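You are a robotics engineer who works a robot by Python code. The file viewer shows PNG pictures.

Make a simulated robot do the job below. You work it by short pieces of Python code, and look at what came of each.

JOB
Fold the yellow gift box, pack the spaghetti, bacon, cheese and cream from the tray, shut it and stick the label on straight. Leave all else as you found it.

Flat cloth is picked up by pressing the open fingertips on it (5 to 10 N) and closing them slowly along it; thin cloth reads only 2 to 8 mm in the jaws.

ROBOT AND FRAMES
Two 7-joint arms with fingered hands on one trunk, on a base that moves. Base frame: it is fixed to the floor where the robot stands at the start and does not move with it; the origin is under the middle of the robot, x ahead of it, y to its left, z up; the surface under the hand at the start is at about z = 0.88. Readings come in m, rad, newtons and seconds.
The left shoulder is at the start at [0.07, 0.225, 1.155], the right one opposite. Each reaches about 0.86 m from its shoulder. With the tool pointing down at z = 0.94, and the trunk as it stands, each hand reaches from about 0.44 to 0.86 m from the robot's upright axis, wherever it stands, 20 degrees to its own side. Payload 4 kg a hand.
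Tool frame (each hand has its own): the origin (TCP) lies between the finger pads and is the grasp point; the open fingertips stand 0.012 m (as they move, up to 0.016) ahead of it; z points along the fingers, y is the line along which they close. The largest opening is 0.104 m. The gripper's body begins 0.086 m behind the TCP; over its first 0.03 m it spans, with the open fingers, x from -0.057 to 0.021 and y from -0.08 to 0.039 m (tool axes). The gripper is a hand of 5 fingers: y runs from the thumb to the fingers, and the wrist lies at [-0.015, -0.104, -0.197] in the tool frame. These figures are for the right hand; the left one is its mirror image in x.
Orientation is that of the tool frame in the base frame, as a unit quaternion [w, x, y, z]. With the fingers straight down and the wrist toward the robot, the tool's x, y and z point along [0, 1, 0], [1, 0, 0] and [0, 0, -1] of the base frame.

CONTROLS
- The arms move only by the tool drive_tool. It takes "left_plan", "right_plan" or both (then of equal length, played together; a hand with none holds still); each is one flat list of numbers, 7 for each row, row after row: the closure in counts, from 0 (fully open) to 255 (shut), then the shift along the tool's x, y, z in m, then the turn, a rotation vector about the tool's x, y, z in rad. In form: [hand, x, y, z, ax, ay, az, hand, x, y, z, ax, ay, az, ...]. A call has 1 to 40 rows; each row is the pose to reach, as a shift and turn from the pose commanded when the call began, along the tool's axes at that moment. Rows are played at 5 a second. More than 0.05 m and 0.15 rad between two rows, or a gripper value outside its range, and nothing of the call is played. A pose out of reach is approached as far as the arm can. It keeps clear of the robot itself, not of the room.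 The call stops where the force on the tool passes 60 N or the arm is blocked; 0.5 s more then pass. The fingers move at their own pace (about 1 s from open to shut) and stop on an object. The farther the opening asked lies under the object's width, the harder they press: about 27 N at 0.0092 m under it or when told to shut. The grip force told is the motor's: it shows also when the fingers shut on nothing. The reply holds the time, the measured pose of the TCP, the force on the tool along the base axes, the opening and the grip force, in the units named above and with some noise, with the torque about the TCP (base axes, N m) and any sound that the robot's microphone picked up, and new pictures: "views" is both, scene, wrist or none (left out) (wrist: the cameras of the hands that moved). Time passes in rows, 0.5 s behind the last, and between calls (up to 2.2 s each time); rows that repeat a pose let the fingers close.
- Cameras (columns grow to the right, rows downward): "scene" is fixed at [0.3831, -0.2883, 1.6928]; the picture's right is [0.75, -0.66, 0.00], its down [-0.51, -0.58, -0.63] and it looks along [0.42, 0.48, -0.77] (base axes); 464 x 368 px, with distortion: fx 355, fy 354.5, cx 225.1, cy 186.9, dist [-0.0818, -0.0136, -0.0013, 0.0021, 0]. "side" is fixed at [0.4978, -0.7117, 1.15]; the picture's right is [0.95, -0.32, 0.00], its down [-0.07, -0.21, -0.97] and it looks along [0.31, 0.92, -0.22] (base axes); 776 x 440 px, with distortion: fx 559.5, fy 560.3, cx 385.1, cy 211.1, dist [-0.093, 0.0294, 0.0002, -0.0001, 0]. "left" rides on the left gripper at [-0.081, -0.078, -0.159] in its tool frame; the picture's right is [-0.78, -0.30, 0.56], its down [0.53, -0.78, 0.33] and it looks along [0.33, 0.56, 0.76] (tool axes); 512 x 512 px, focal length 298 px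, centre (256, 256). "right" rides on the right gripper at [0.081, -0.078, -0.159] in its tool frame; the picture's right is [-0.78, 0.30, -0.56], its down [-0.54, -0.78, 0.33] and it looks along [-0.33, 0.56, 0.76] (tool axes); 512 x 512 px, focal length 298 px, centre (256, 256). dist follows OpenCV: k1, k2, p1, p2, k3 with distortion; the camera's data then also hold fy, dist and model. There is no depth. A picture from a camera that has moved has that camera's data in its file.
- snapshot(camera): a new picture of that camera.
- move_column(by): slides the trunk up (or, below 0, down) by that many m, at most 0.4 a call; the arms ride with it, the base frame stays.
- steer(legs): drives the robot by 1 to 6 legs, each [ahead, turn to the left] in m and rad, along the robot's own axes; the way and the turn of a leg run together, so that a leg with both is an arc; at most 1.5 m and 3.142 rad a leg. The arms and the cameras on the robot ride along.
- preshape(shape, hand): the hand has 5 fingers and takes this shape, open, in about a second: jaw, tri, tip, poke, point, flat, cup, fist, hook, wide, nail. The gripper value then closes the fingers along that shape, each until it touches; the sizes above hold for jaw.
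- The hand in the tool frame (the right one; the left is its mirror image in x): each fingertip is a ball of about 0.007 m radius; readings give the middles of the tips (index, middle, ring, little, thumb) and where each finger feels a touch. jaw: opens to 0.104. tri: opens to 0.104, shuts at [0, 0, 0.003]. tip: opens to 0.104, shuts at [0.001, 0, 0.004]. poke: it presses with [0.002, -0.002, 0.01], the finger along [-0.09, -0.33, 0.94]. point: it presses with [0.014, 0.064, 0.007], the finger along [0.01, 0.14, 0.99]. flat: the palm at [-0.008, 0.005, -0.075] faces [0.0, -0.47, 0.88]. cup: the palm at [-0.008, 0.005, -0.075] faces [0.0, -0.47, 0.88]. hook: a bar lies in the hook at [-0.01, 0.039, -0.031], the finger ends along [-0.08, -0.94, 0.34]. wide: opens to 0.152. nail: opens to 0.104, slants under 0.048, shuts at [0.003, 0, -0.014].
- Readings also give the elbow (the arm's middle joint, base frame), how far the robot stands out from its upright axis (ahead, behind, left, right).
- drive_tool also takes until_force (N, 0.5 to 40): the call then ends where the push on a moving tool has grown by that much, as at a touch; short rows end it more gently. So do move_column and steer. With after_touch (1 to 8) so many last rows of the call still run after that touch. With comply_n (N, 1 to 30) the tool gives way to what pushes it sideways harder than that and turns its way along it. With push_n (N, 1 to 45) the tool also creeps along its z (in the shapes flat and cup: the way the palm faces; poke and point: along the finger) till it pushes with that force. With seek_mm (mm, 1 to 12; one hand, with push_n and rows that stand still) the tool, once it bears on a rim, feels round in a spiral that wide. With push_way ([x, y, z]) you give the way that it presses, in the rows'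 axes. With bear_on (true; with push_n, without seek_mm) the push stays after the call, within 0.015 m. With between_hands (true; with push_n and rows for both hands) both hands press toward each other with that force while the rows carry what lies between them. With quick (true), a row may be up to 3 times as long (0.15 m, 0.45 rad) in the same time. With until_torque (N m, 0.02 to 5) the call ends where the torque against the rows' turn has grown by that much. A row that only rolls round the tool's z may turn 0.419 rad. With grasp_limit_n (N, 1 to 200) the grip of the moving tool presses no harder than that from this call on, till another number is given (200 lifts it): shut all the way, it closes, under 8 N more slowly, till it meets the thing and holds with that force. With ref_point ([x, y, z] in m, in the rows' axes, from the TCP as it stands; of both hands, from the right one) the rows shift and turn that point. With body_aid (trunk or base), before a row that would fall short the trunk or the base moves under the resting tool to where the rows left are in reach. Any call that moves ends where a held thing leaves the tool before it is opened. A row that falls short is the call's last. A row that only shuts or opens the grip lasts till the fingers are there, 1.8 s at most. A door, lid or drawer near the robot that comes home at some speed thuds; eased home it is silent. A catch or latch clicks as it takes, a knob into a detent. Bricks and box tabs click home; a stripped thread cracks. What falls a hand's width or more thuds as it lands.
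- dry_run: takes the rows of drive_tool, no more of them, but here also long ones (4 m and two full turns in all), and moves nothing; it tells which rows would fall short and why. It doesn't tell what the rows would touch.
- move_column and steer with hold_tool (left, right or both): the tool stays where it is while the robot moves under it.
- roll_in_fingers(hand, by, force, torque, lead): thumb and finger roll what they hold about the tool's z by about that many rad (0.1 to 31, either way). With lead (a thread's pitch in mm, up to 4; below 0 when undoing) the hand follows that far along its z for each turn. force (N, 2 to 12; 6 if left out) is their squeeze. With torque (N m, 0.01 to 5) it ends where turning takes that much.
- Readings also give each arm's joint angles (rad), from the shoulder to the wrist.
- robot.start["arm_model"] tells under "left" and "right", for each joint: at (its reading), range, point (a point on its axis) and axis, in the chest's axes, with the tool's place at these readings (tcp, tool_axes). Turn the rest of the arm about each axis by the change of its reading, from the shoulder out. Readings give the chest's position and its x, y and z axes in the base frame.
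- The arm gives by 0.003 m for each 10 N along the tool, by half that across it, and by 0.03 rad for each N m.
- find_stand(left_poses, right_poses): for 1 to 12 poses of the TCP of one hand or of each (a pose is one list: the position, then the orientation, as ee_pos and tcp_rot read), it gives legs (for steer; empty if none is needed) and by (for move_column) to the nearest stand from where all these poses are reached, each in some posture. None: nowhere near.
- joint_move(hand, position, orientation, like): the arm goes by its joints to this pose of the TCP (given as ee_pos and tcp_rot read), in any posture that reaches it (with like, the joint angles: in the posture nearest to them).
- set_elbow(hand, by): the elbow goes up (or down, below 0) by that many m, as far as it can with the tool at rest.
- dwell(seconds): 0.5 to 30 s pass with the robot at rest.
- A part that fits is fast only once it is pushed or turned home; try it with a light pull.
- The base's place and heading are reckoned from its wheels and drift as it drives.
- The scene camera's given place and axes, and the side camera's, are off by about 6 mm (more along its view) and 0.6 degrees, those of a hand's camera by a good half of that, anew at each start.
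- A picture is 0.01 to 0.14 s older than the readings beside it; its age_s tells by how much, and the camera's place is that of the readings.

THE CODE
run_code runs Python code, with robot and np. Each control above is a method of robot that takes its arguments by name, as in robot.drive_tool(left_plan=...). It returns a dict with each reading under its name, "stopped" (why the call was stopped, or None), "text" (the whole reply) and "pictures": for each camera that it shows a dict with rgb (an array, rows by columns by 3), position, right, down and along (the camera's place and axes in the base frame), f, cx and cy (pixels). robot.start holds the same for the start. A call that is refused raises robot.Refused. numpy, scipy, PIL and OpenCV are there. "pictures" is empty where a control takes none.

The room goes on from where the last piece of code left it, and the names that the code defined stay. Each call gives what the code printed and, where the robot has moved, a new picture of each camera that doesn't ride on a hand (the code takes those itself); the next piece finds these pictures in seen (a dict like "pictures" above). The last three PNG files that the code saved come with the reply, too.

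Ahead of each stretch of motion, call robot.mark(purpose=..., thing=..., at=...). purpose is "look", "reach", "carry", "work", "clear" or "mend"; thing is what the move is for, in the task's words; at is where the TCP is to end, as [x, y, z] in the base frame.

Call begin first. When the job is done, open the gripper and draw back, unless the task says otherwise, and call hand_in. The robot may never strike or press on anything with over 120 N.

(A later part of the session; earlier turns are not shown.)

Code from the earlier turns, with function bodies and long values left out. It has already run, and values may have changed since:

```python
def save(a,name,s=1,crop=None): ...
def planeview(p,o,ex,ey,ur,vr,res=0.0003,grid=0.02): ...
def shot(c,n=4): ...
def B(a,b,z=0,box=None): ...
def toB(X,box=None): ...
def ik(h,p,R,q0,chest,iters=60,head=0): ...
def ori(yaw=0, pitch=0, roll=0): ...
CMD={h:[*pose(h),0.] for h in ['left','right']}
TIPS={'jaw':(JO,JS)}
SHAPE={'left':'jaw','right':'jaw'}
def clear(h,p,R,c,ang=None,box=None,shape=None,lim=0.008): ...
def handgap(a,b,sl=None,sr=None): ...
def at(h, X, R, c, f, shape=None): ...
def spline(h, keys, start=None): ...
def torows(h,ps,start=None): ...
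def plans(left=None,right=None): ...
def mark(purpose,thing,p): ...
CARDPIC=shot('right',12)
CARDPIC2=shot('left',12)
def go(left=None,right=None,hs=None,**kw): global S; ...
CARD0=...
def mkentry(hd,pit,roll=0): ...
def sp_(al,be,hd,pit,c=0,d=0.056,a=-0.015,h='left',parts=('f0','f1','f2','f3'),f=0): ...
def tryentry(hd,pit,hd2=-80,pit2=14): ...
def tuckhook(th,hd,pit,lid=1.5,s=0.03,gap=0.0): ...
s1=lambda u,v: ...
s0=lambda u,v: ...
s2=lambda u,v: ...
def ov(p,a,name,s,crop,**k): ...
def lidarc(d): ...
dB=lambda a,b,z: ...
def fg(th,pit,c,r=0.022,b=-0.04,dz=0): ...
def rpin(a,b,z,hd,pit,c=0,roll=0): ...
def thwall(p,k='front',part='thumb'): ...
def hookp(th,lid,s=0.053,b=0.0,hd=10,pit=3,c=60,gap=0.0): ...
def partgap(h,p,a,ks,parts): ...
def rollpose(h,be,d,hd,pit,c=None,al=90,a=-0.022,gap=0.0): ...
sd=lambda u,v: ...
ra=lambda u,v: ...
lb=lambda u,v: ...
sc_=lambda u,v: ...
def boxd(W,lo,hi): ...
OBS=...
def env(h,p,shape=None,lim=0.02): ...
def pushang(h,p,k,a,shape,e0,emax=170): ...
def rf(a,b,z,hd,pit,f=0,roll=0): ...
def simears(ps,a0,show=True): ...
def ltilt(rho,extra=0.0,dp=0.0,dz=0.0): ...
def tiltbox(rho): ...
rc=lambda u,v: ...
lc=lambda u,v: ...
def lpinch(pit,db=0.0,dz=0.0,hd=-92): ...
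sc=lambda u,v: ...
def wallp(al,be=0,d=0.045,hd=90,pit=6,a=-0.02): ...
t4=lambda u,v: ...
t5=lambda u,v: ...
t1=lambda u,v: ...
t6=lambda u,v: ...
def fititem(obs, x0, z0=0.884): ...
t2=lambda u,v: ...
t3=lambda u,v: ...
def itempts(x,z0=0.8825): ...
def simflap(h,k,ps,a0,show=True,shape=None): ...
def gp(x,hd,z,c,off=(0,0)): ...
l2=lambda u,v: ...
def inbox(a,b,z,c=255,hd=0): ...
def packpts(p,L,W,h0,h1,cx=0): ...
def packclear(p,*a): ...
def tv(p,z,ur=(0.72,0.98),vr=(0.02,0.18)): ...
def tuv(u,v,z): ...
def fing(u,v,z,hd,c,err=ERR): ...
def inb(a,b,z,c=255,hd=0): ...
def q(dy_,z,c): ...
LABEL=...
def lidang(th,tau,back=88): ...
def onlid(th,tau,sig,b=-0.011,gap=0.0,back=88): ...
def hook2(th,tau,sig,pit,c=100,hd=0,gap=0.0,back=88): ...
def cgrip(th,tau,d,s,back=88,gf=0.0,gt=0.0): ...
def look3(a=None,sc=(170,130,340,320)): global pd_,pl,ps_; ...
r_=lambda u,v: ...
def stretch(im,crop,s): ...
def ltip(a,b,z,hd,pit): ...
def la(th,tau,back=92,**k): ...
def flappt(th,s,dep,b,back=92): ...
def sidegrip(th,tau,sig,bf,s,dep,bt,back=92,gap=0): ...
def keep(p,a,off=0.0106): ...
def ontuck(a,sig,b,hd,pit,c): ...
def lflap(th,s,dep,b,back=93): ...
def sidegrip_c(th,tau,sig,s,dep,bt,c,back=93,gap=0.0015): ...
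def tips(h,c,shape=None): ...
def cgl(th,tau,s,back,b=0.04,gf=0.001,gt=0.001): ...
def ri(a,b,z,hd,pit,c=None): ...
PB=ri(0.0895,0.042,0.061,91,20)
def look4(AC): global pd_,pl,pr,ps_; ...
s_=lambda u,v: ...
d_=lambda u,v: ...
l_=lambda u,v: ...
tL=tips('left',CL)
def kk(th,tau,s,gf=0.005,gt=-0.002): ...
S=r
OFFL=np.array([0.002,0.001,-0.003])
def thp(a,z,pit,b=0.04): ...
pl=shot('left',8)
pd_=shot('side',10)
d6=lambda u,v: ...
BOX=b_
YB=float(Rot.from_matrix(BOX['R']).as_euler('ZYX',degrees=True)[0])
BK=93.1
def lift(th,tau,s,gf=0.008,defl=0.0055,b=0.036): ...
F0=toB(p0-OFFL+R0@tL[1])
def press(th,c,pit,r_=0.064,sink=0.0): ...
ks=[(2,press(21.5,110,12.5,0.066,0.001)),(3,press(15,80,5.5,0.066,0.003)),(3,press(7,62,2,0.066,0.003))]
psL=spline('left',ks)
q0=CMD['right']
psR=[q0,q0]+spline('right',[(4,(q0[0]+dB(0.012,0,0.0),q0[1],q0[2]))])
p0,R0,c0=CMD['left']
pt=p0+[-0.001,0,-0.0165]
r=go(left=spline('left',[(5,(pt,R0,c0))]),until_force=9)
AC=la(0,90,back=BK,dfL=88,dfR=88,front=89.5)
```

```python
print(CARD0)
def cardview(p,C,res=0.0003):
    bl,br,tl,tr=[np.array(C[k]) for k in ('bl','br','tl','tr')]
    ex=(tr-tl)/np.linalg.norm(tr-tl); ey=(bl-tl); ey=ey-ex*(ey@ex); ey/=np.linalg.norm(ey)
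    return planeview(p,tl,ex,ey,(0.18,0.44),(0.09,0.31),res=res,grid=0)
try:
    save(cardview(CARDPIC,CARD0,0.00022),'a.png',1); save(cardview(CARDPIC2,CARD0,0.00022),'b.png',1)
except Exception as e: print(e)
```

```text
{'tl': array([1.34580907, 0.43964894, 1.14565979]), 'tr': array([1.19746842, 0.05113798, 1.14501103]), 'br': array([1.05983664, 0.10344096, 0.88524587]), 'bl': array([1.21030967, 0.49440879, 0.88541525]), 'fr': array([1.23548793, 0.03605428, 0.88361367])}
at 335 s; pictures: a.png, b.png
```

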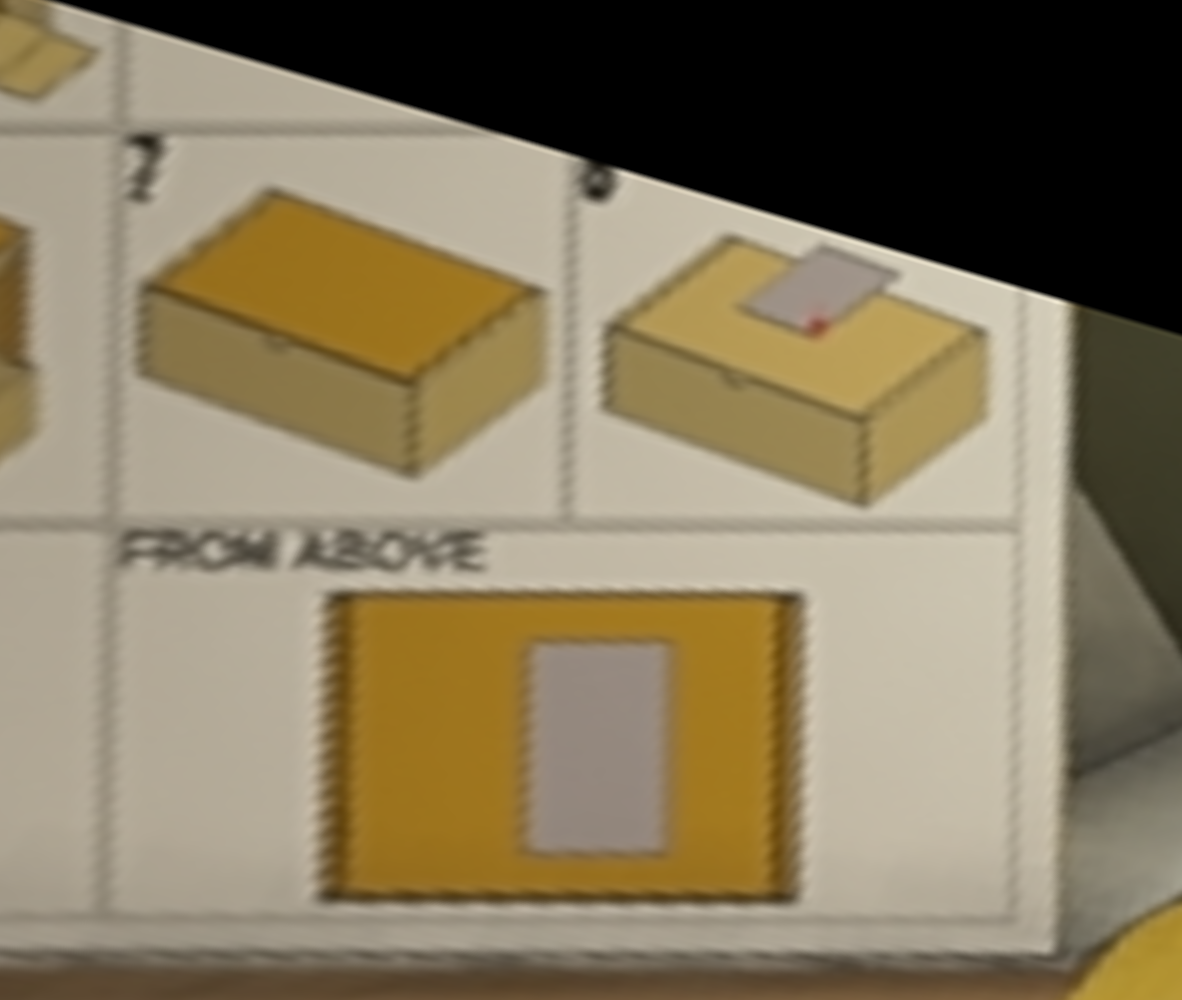

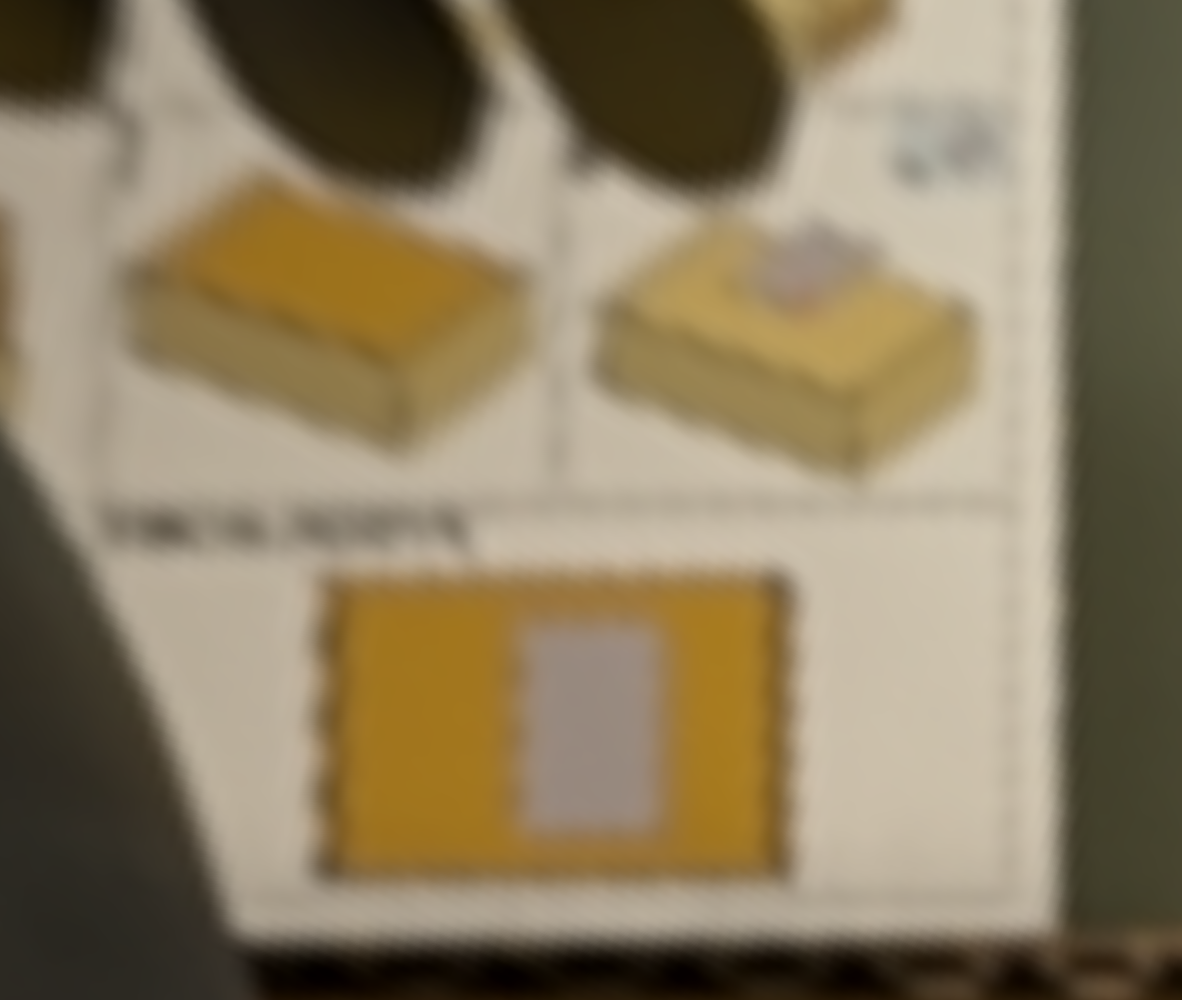

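```python
OBS['rimR']=(np.array([0.545,-0.327,0.88]),np.array([0.97,-0.321,0.898])); OBS['tableR']=(np.array([0.50,-0.348,0.84]),np.array([1.2,0.5,0.882]))
OBS['disp']=(np.array([0.588,-0.221,0.88]),np.array([0.699,-0.1,0.961])); OBS['plate']=(np.array([0.699,-0.212,0.952]),np.array([0.708,-0.112,0.961])); OBS['label']=(np.array([0.70,-0.2013,0.957]),np.array([0.733,-0.125,0.961]))
ACL=la(0,90,back=92,dfL=89,dfR=89,front=89.5)
def lab(u,v,z,pit=70,c=165,hd=67.5): return (tuv(u,v,z),ori(hd,pit),c)
for pit in (65,70,75):
    for v in (-0.245,-0.188): print(pit,v,env('right',lab(0.720,v,0.9595,pit),'jaw',lim=0.02))
PG=lab(0.722,-0.243,0.963)
keysR=[(3,(B(0.125,-0.06,0.115),ori(88,22),0)),(7,(np.array([0.785,-0.30,1.035]),ori(75,36),70)),(6,(np.array([0.665,-0.50,1.015]),ori(68,55),150)),(5,PG)]
psR=spline('right',keysR,start=(CMD['right'][0],CMD['right'][1],0))
q=np.array(S['right_joint angles']); ch=np.array(S['chest position'])
for i,p in enumerate(psR):
    q,e,a,pts=ik('right',p[0],p[1],q,ch)
    fa=np.linspace(pts[3],pts[5],12)
    print(i,np.round(q,2),'e%.0f'%(e*1000),'elb',np.round(pts[3],2),'arm-disp %.0f'%(1000*(boxd(fa,*OBS['disp']).min()-0.055)),clear('right',*p,ang=ACL,lim=0.012),env('right',p,'jaw',lim=0.015))
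print(torows('right',psR)[1])
```

```text
65 -0.245 []
65 -0.188 ['disp-thumb 12', 'label-f1 13', 'plate-thumb 12']
70 -0.245 []
70 -0.188 ['disp-thumb 12', 'label-f1 14', 'rimR-wrist 17', 'plate-thumb 13']
75 -0.245 []
75 -0.188 ['disp-thumb 12', 'label-f1 15', 'tray-wrist 11', 'rimR-wrist 4', 'tableR-wrist 8', 'plate-thumb 15']
0 [ 1.34  0.19 -1.04  0.59  2.01 -1.35 -1.34] e0 elb [ 0.54 -0.27  1.09] arm-disp 84 [] []
1 [ 1.36  0.21 -0.97  0.58  1.97 -1.39 -1.31] e0 elb [ 0.54 -0.28  1.1 ] arm-disp 91 [] []
2 [ 1.37  0.25 -0.91  0.61  1.94 -1.43 -1.29] e0 elb [ 0.54 -0.29  1.1 ] arm-disp 91 [] []
3 [ 1.35  0.31 -0.86  0.67  1.93 -1.44 -1.26] e0 elb [ 0.53 -0.31  1.1 ] arm-disp 81 [] []
4 [ 1.31  0.39 -0.8   0.75  1.92 -1.45 -1.23] e0 elb [ 0.52 -0.34  1.09] arm-disp 72 [] []
5 [ 1.27  0.47 -0.74  0.81  1.93 -1.46 -1.21] e0 elb [ 0.51 -0.36  1.08] arm-disp 64 [] []
6 [ 1.23  0.54 -0.67  0.86  1.95 -1.48 -1.21] e0 elb [ 0.5  -0.38  1.07] arm-disp 56 [] []
7 [ 1.19  0.61 -0.61  0.89  1.98 -1.5  -1.22] e0 elb [ 0.48 -0.4   1.07] arm-disp 49 [] []
8 [ 1.15  0.67 -0.54  0.89  2.01 -1.53 -1.23] e0 elb [ 0.47 -0.42  1.06] arm-disp 44 [] []
9 [ 1.11  0.72 -0.47  0.87  2.03 -1.57 -1.26] e0 elb [ 0.45 -0.43  1.06] arm-disp 40 [] []
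10 [ 1.07  0.76 -0.4   0.84  2.06 -1.62 -1.3 ] e0 elb [ 0.44 -0.45  1.05] arm-disp 40 [] []
11 [ 1.03  0.82 -0.33  0.78  2.1  -1.68 -1.35] e0 elb [ 0.43 -0.46  1.05] arm-disp 46 [] []
12 [ 1.    0.86 -0.25  0.69  2.13 -1.76 -1.4 ] e0 elb [ 0.41 -0.47  1.05] arm-disp 55 [] []
13 [ 0.99  0.9  -0.19  0.59  2.15 -1.85 -1.46] e0 elb [ 0.4  -0.48  1.05] arm-disp 65 [] []
14 [ 0.96  0.92 -0.12  0.51  2.16 -1.92 -1.5 ] e0 elb [ 0.39 -0.49  1.05] arm-disp 72 [] []
15 [ 0.86  0.94 -0.02  0.55  2.21 -1.94 -1.49] e0 elb [ 0.38 -0.49  1.04] arm-disp 74 [] []
16 [ 0.69  0.94  0.11  0.65  2.27 -1.93 -1.47] e0 elb [ 0.36 -0.49  1.02] arm-disp 75 [] []
17 [ 0.55  0.92  0.25  0.72  2.32 -1.94 -1.45] e0 elb [ 0.34 -0.49  1.  ] arm-disp 80 [] []
18 [ 0.44  0.88  0.37  0.76  2.35 -1.96 -1.45] e0 elb [ 0.32 -0.48  0.98] arm-disp 84 [] []
19 [ 0.36  0.86  0.42  0.78  2.4  -1.98 -1.46] e0 elb [ 0.31 -0.48  0.97] arm-disp 92 [] []
20 [ 0.3   0.87  0.41  0.78  2.46 -1.98 -1.48] e0 elb [ 0.3  -0.48  0.96] arm-disp 100 ['table-wrist 7'] []
[0.04857366 0.06437665]
at 335 s; pictures: none, as the robot has not moved
```

```python
for hd in (67.5,62,57):
    PG=lab(0.722-0.055*np.tan(np.radians(67.5-hd))*0.3,-0.238,0.963,hd=hd); GR=lab(0.720,-0.188,0.9595,hd=hd)
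    keysR=[(3,(B(0.125,-0.06,0.115),ori(86,22),0)),(7,(np.array([0.77,-0.30,1.035]),ori(70,34),70)),(6,(np.array([0.655,-0.485,1.015]),ori(hd,53),150)),(5,PG),(3,GR)]
    psR=spline('right',keysR,start=(CMD['right'][0],CMD['right'][1],0))
    r=robot.dry_run(**plans(None,psR)); print(hd,r['text'][:400].split('right fingertips')[0])
    q=np.array(S['right_joint angles'])
    for p in psR: q,e,a,pts=ik('right',p[0],p[1],q,ch)
    print(np.round(q,2),np.round(pts[3],2),env('right',GR,'jaw',lim=0.015),env('right',(GR[0],GR[1],255),'jaw',lim=0.015))
    # elbow swivel range at the pinch pose
    for q0 in ([1.4,1.4,-1.3,1.2,2.3,-1.5,-1.4],[0.9,1.2,-0.6,1.2,2.3,-1.5,-1.4]):
        q,e,a,pts=ik('right',GR[0],GR[1],q0,ch,iters=12); print('   ',np.round(q,2),round(e*1000),np.round(pts[3],2))
```

```text
67.5 every row is in reach

[ 0.26  0.71  0.53  1.02  2.34 -1.87 -1.39] [ 0.3  -0.45  0.92] ['disp-thumb 12', 'label-f1 14', 'plate-thumb 13'] ['disp-f0 9', 'label-f0 -3', 'plate-f0 0']
    [ 0.13  0.99  0.07  1.02  2.82 -1.7  -1.66] 0 [ 0.26 -0.5   0.98]
    [ 0.13  0.99  0.07  1.02  2.83 -1.7  -1.66] 0 [ 0.26 -0.5   0.98]
62 every row is in reach

[ 0.2   0.65  0.64  1.13  2.28 -1.79 -1.36] [ 0.28 -0.43  0.91] ['disp-thumb 9', 'label-f1 14', 'plate-thumb 12'] ['disp-thumb 8', 'label-f0 -3', 'plate-f0 1']
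    [-0.01  0.98  0.19  1.13  2.83 -1.58 -1.68] 0 [ 0.24 -0.5   0.97]
    [-0.01  0.98  0.19  1.13  2.83 -1.58 -1.68] 0 [ 0.24 -0.5   0.97]
57 every row is in reach

[ 0.15  0.6   0.71  1.23  2.24 -1.72 -1.34] [ 0.27 -0.42  0.89] ['disp-thumb 6', 'label-f1 14', 'plate-thumb 11'] ['disp-thumb 5', 'label-f0 -3', 'plate-thumb 0']
    [-0.12  0.96  0.29  1.23  2.83 -1.47 -1.69] 0 [ 0.21 -0.5   0.97]
    [-0.12  0.96  0.29  1.23  2.83 -1.47 -1.69] 0 [ 0.21 -0.5   0.97]
at 335 s; pictures: scene, side
```

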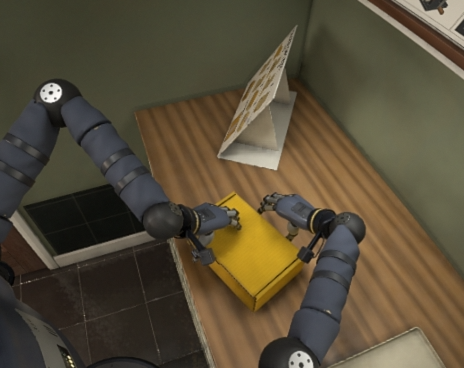

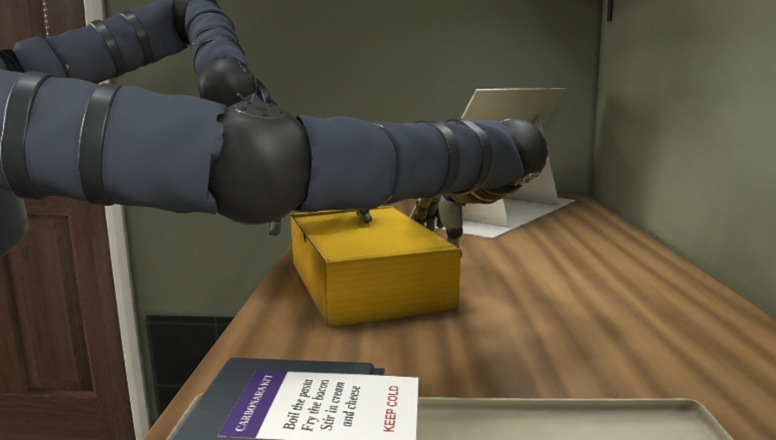

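```python
mark('reach','label',tuv(0.720,-0.188,0.9595))
r=robot.preshape(shape='tri',hand='right'); S=r; CMD['right'][2]=0
print(np.round(np.array(S['right_fingertips']),4),S['right_finger_gap'],S.get('right_touch'))
TIPS['tri']=(np.array(S['right_fingertips']),np.array([[0.0085,0.007,0.004],[-0.0085,0.007,0.004],[-0.027,0.02,0],[-0.042,0.02,-0.012],[0,-0.008,0.003]])); SHAPE['right']='tri'
keysR=[(3,(B(0.125,-0.06,0.115),ori(86,22),0)),(7,(np.array([0.77,-0.30,1.035]),ori(70,34),70)),(6,(np.array([0.645,-0.485,1.015]),ori(65,52),160))]
psR=spline('right',keysR)
PARK=at('left',B(-0.025,0.115,0.145),ori(YB-72,-2),146,0)
p0,R0,c0=CMD['left']
psL=spline('left',[(3,(p0+[0,0.004,0.042],R0,c0+10)),(11,PARK)])
print(torows('left',psL)[1],torows('right',psR)[1],min(handgap(a,b)[0] for a,b in zip(psL,psR)))
for i,p in enumerate(psR[:5]): print(clear('right',*p,ang=ACL,lim=0.012),end=' ')
print(); print([clear('left',*p,ang=ACL,lim=0.012) for p in psL[2::3]])
```

```text
[[ 0.0078  0.0562  0.0044]
 [-0.0087  0.0593  0.0039]
 [-0.0259 -0.0079 -0.0505]
 [-0.0372 -0.0091 -0.0547]
 [ 0.0007 -0.059   0.0022]] 0.0977 None
[0.0178494  0.15733977] [0.04566998 0.06701247] 0.08
[] [] [] [] [] 
[[], [], [], []]
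at 336 s; pictures: scene, side
```

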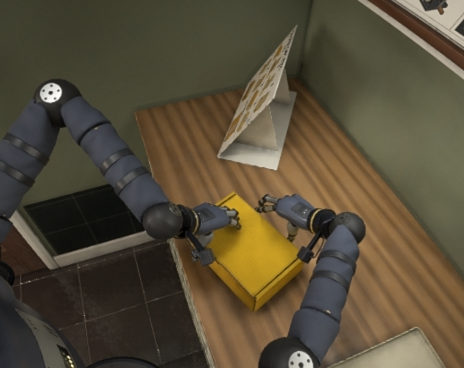

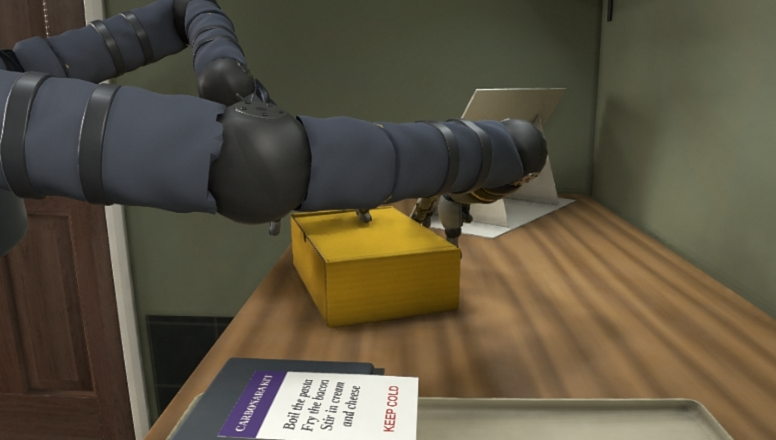

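```python
TIPS['tri'][1][2:4]=TIPS['tri'][0][2:4]; TIPS['tri'][0][0]=[0.008,0.059,0.004]
psL=spline('left',[(3,(p0+[0,0.004,0.042],R0,c0+10)),(13,PARK)]); print(torows('left',psL)[1])
r=go(left=psL,right=psR); print(r['stopped'],S['right_elbow'],[l for l in r['text'].split('\n') if 'heard' in l])
pl=shot('left',6); pd_=shot('side',6); ps_=shot('scene',6); pr=shot('right',6); LID1=pl
save(pl['rgb'],'l.png',2); save(pr['rgb'],'r.png',2); save(ps_['rgb'],'s.png',6,(170,170,330,320))
```

```text
[0.01800635 0.13337001]
left err mm [ 0.3 -1.   2.3] rad 0.005
right err mm [-1.6  2.1  1.6] rad 0.005
time: 341.9
left_ee_pos: [0.6748, 0.1513, 1.034]
left_ft_force: [-0.2, -0.8, 0.1]
left_finger_gap: 0.0641
left_grasp_force: 0.1
left_joint angles: [1.909, 0.871, -1.784, 1.724, 2.07, -1.033, -0.501]
right_ee_pos: [0.6434, -0.4829, 1.0166]
right_ft_force: [0.0, 0.6, -0.5]
right_finger_gap: 0.0392
right_grasp_force: 0.0
right_joint angles: [0.494, 1.157, -0.162, 0.958, 2.621, -1.628, -1.503]
left joints allow a turn about the tool's z of: [2.443, -3.665]
right joints allow a turn about the tool's z of: [4.189, -0.349]
robot x, y, heading: [0.1511, 0.0011, -0.002]
chest position: [0.1483, 0.0004, 1.1537]
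None [0.2982, -0.5282, 1.0437] []
at 342 s; pictures: scene, side, l.png, r.png, s.png
```

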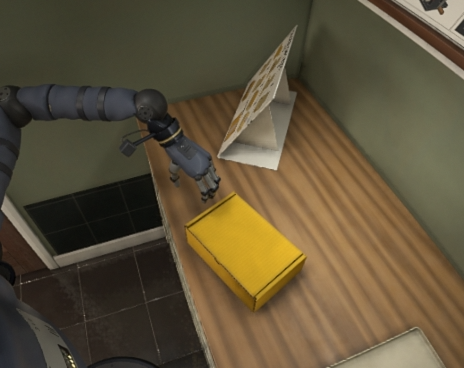

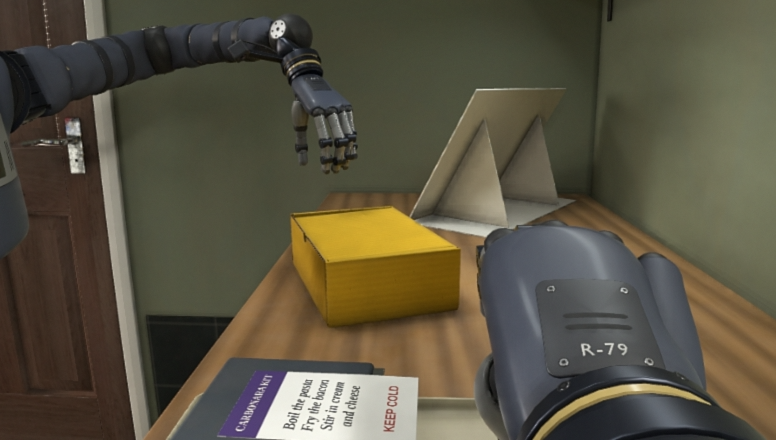

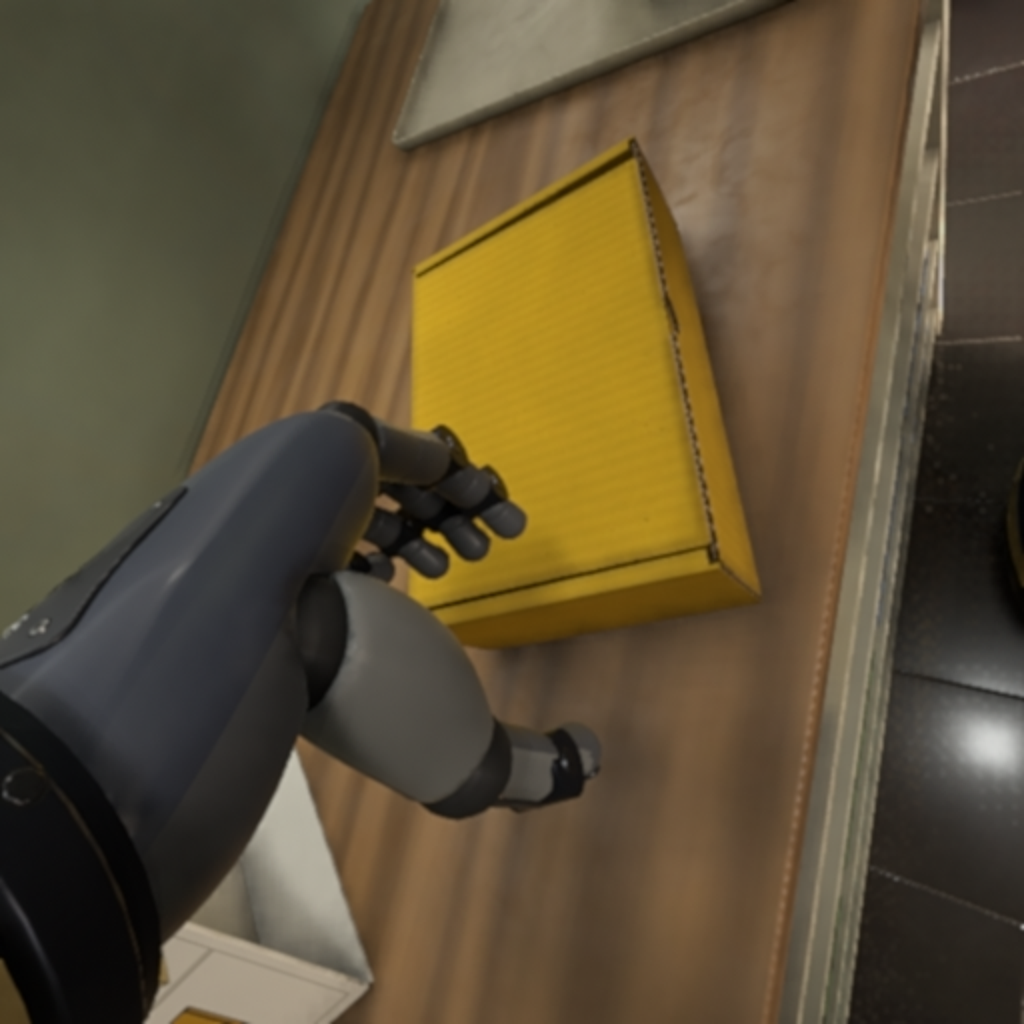

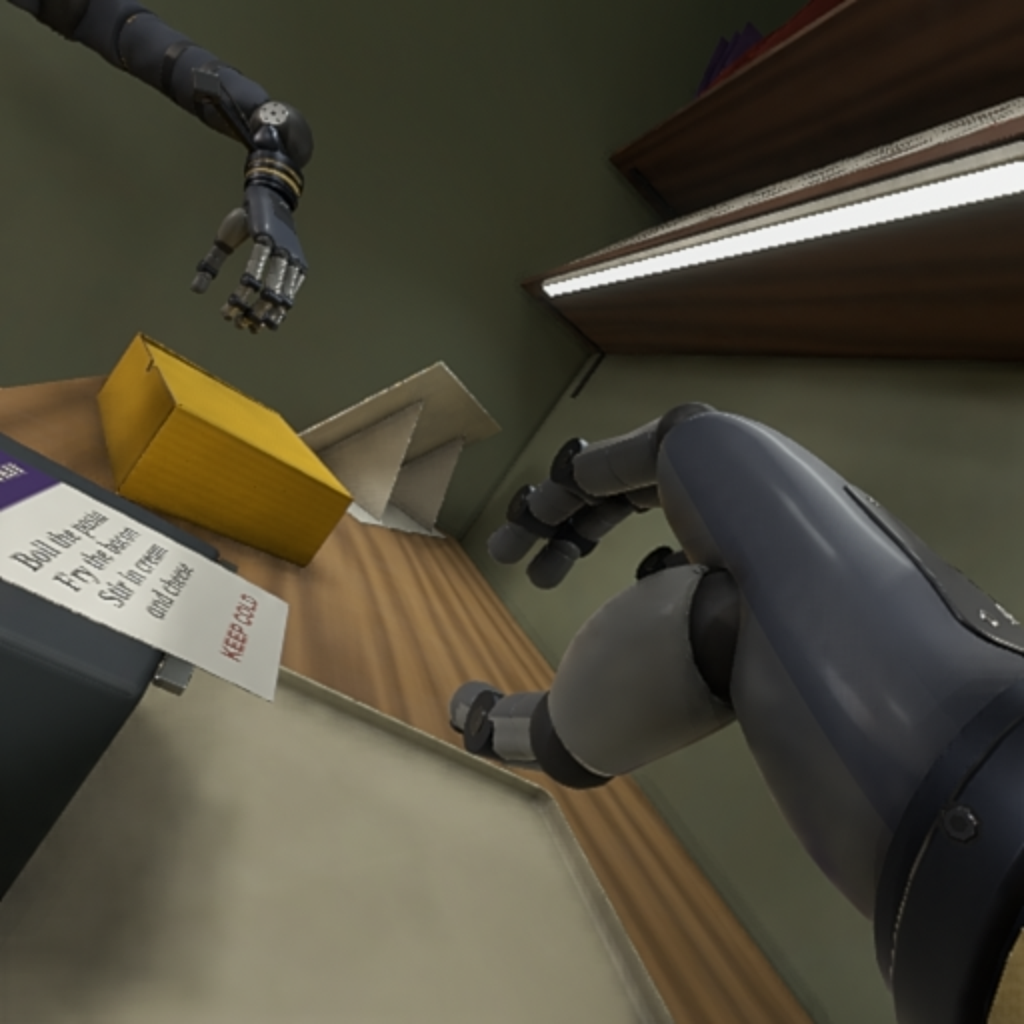

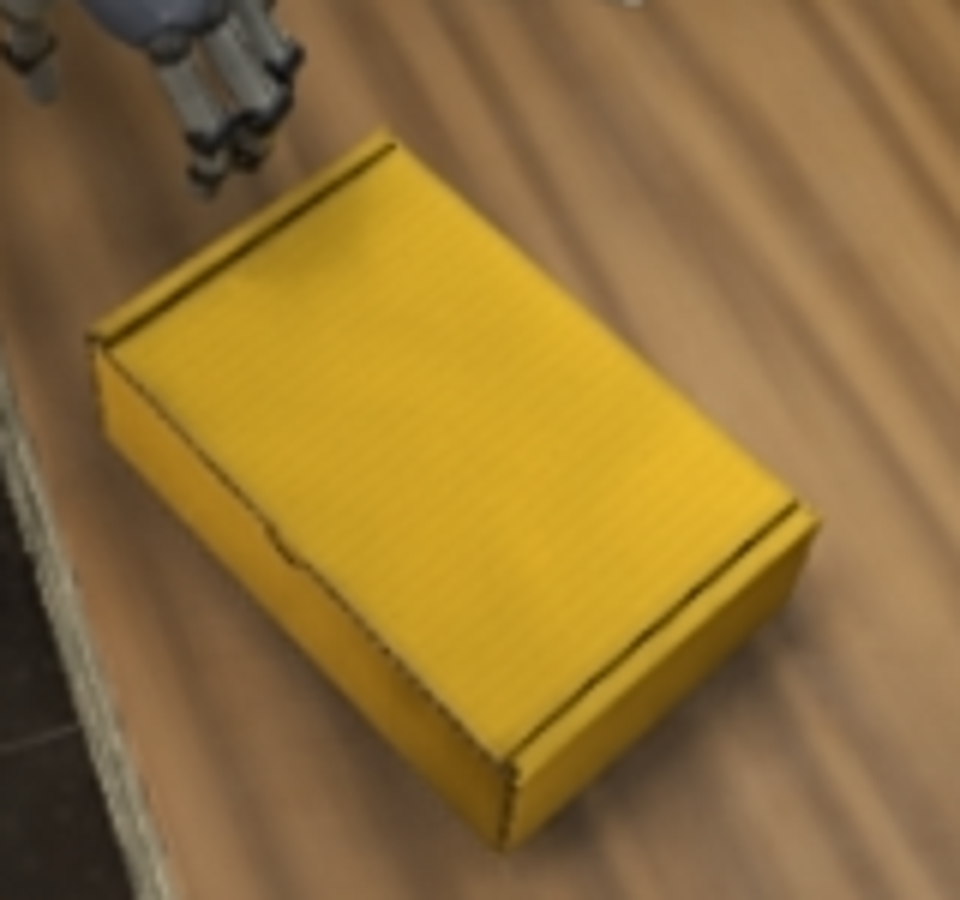

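```python
import inspect
ps_=shot('scene',6); pd_=shot('side',6); pl_=shot('left',4); pr_=shot('right',4)
save(ps_['rgb'],'a.png',2); save(pd_['rgb'],'b.png',2); save(pr_['rgb'],'c.png',2)
print(ps_.keys())
print(CMD)
print(SHAPE)
print(OBS)
print(LABEL)
import dis
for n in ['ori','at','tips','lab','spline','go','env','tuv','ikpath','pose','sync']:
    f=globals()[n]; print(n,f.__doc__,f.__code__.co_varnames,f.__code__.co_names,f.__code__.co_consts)
```

```text
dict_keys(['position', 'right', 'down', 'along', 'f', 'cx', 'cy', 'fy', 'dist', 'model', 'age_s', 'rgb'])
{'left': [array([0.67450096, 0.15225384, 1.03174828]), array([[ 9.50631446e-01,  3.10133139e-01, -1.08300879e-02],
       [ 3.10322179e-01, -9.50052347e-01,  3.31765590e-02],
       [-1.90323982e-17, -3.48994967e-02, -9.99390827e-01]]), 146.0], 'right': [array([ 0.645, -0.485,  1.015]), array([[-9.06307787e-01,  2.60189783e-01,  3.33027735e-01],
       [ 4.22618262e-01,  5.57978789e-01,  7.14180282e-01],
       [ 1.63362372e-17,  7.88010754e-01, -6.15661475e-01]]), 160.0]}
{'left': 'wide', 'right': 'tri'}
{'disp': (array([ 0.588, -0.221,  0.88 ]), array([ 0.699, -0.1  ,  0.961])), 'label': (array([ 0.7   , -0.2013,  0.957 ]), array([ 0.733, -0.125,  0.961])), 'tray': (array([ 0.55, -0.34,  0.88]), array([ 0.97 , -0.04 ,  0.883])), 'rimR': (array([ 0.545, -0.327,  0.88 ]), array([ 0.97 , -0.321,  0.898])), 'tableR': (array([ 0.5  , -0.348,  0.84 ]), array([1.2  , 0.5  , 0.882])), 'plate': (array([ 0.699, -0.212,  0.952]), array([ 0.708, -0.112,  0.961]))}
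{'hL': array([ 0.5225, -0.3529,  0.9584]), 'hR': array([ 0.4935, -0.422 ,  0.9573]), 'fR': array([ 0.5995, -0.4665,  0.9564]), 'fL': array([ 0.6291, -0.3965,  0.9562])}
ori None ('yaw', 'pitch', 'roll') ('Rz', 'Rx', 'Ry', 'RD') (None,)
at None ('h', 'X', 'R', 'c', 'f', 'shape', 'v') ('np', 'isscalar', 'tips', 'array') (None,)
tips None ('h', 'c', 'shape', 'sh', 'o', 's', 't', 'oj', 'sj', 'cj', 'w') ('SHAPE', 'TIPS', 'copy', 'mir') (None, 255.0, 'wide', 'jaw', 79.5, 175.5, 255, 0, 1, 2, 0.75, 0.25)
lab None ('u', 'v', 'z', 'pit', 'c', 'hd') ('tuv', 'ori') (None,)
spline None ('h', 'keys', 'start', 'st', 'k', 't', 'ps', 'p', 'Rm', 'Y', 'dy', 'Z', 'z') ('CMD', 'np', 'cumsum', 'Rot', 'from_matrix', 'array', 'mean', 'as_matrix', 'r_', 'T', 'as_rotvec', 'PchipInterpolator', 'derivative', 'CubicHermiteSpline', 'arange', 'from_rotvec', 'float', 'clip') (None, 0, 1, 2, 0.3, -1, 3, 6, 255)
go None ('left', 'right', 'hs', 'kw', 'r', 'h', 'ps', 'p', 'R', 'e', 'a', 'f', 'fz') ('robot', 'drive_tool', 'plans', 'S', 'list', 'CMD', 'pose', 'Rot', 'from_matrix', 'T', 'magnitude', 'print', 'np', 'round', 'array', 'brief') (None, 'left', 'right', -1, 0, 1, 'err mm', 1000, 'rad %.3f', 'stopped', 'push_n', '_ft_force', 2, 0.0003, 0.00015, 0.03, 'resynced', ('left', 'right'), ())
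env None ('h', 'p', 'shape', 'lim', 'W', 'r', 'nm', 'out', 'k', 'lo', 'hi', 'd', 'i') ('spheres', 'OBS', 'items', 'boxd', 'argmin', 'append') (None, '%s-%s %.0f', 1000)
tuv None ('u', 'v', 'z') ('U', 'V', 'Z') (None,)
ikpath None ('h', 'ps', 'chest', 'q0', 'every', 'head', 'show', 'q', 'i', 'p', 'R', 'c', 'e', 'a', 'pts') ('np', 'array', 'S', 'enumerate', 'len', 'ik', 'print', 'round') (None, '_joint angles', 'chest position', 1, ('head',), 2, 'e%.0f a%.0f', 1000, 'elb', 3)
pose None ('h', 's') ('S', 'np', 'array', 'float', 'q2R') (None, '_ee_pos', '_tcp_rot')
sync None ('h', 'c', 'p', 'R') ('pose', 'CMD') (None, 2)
at 342 s; pictures: a.png, b.png, c.png
```

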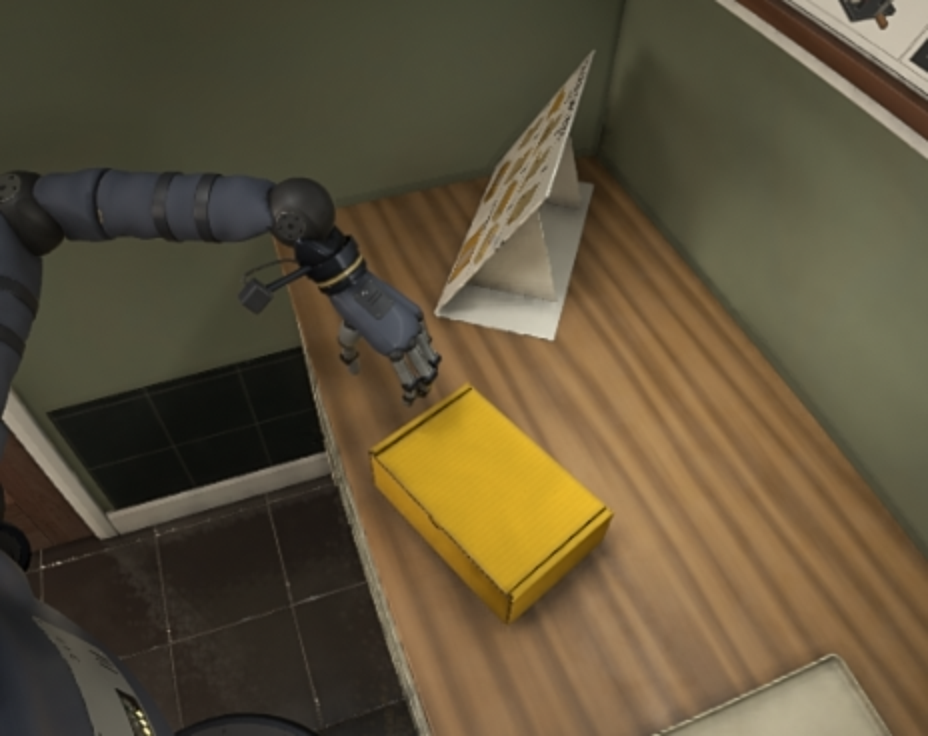

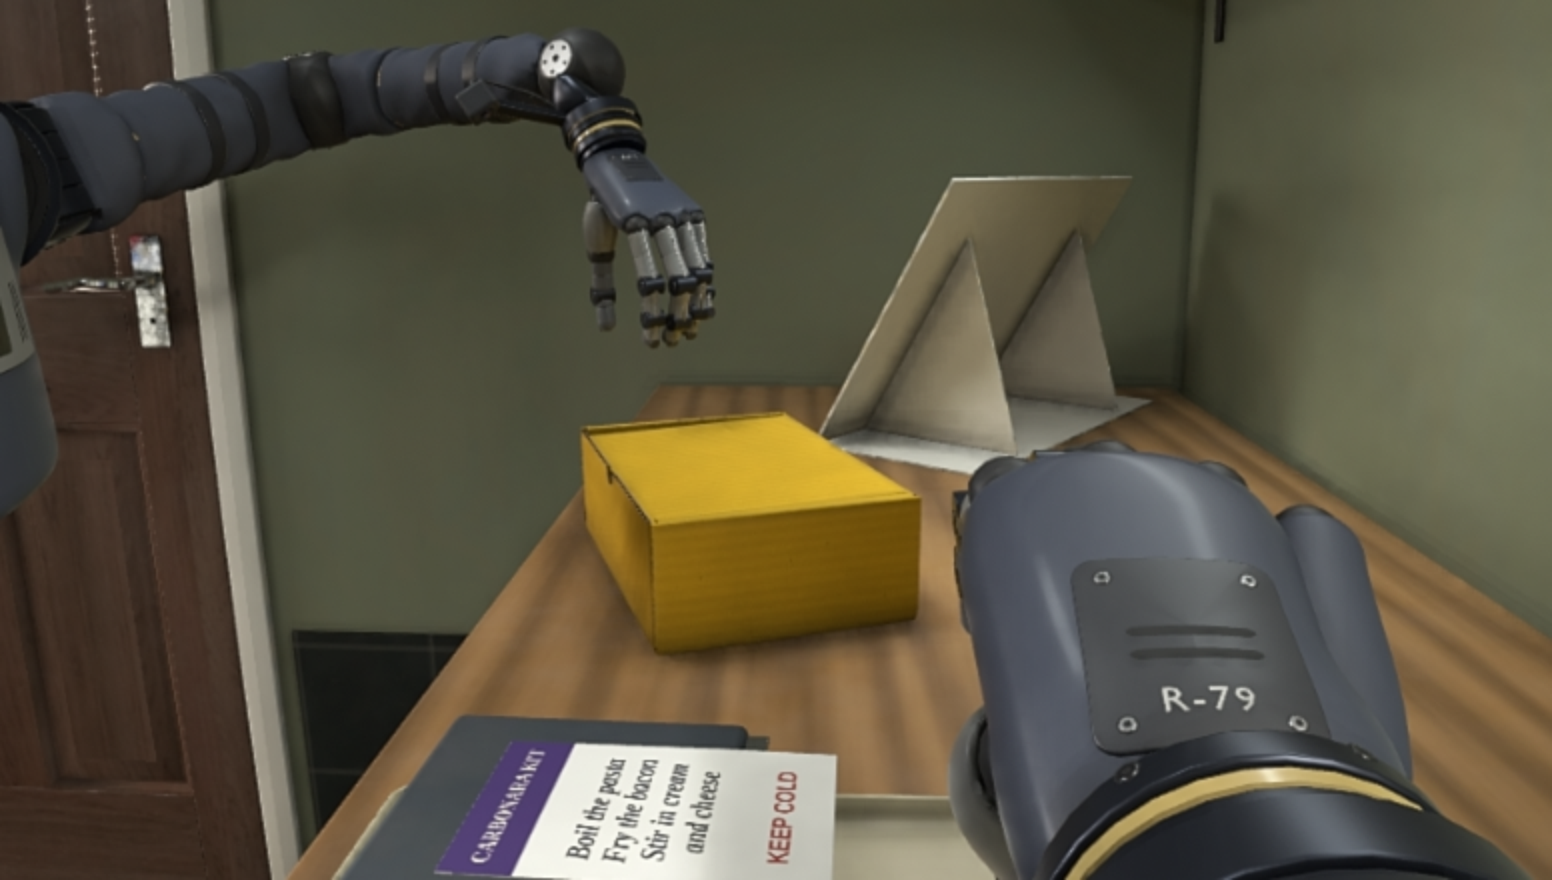

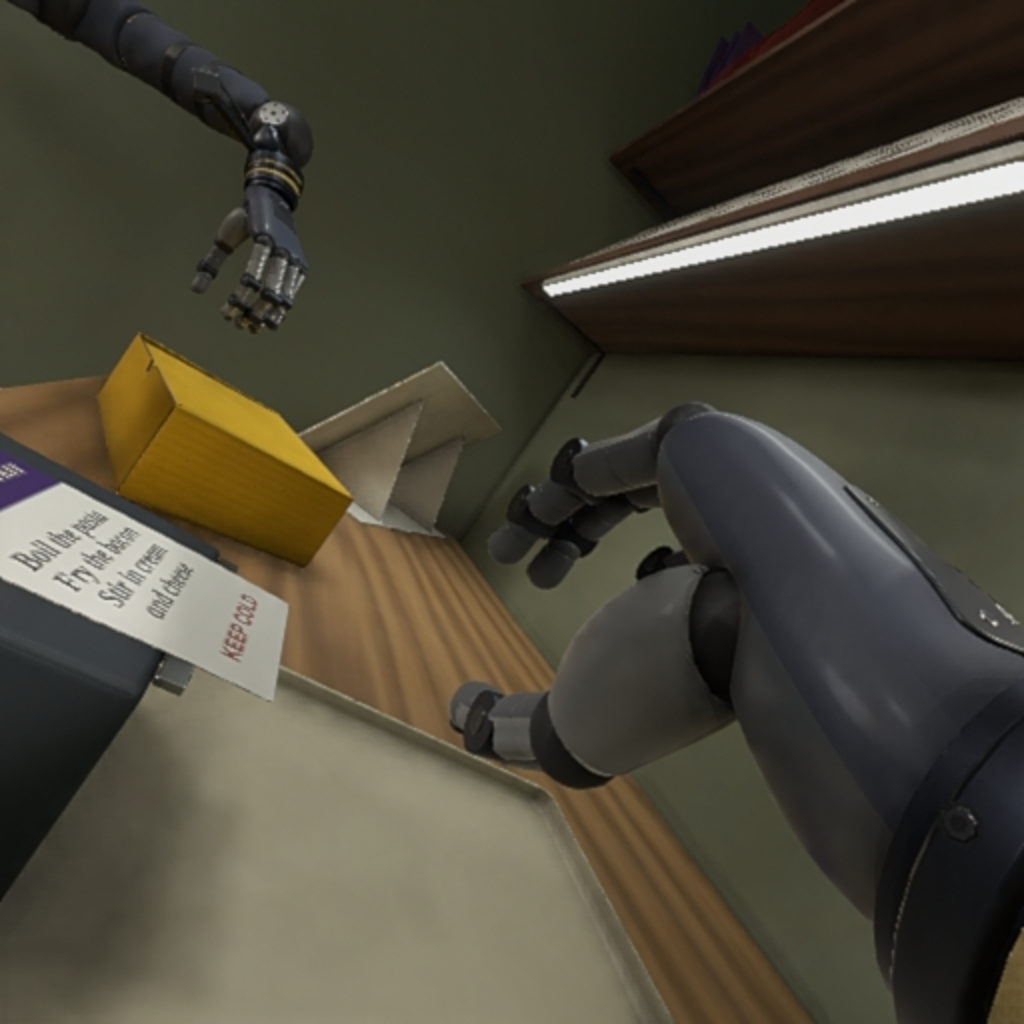

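```python
ov(pl_,ACL,'a.png',2,None); ov(ps_,ACL,'b.png',5,(160,170,330,330)); ov(pd_,ACL,'c.png',5,(270,185,480,345))
print(BOX,YB,ACL)
```

```text
{'o': array([ 0.70610549, -0.0017951 ,  0.882     ]), 'R': array([[ 0.99999906, -0.00137266,  0.        ],
       [ 0.00137266,  0.99999906,  0.        ],
       [ 0.        ,  0.        ,  1.        ]])} 0.07864754804043196 {'base': 0.0, 'front': 89.5, 'back': 92, 'lid': 88, 'tuck': 90, 'feL': 90.0, 'beL': 90.0, 'outL': 90.0, 'strL': 90.0, 'inL': 90.0, 'dfL': 89, 'feR': 90.0, 'beR': 90.0, 'outR': 90.0, 'strR': 90.0, 'inR': 90.0, 'dfR': 89}
at 342 s; pictures: a.png, b.png, c.png
```

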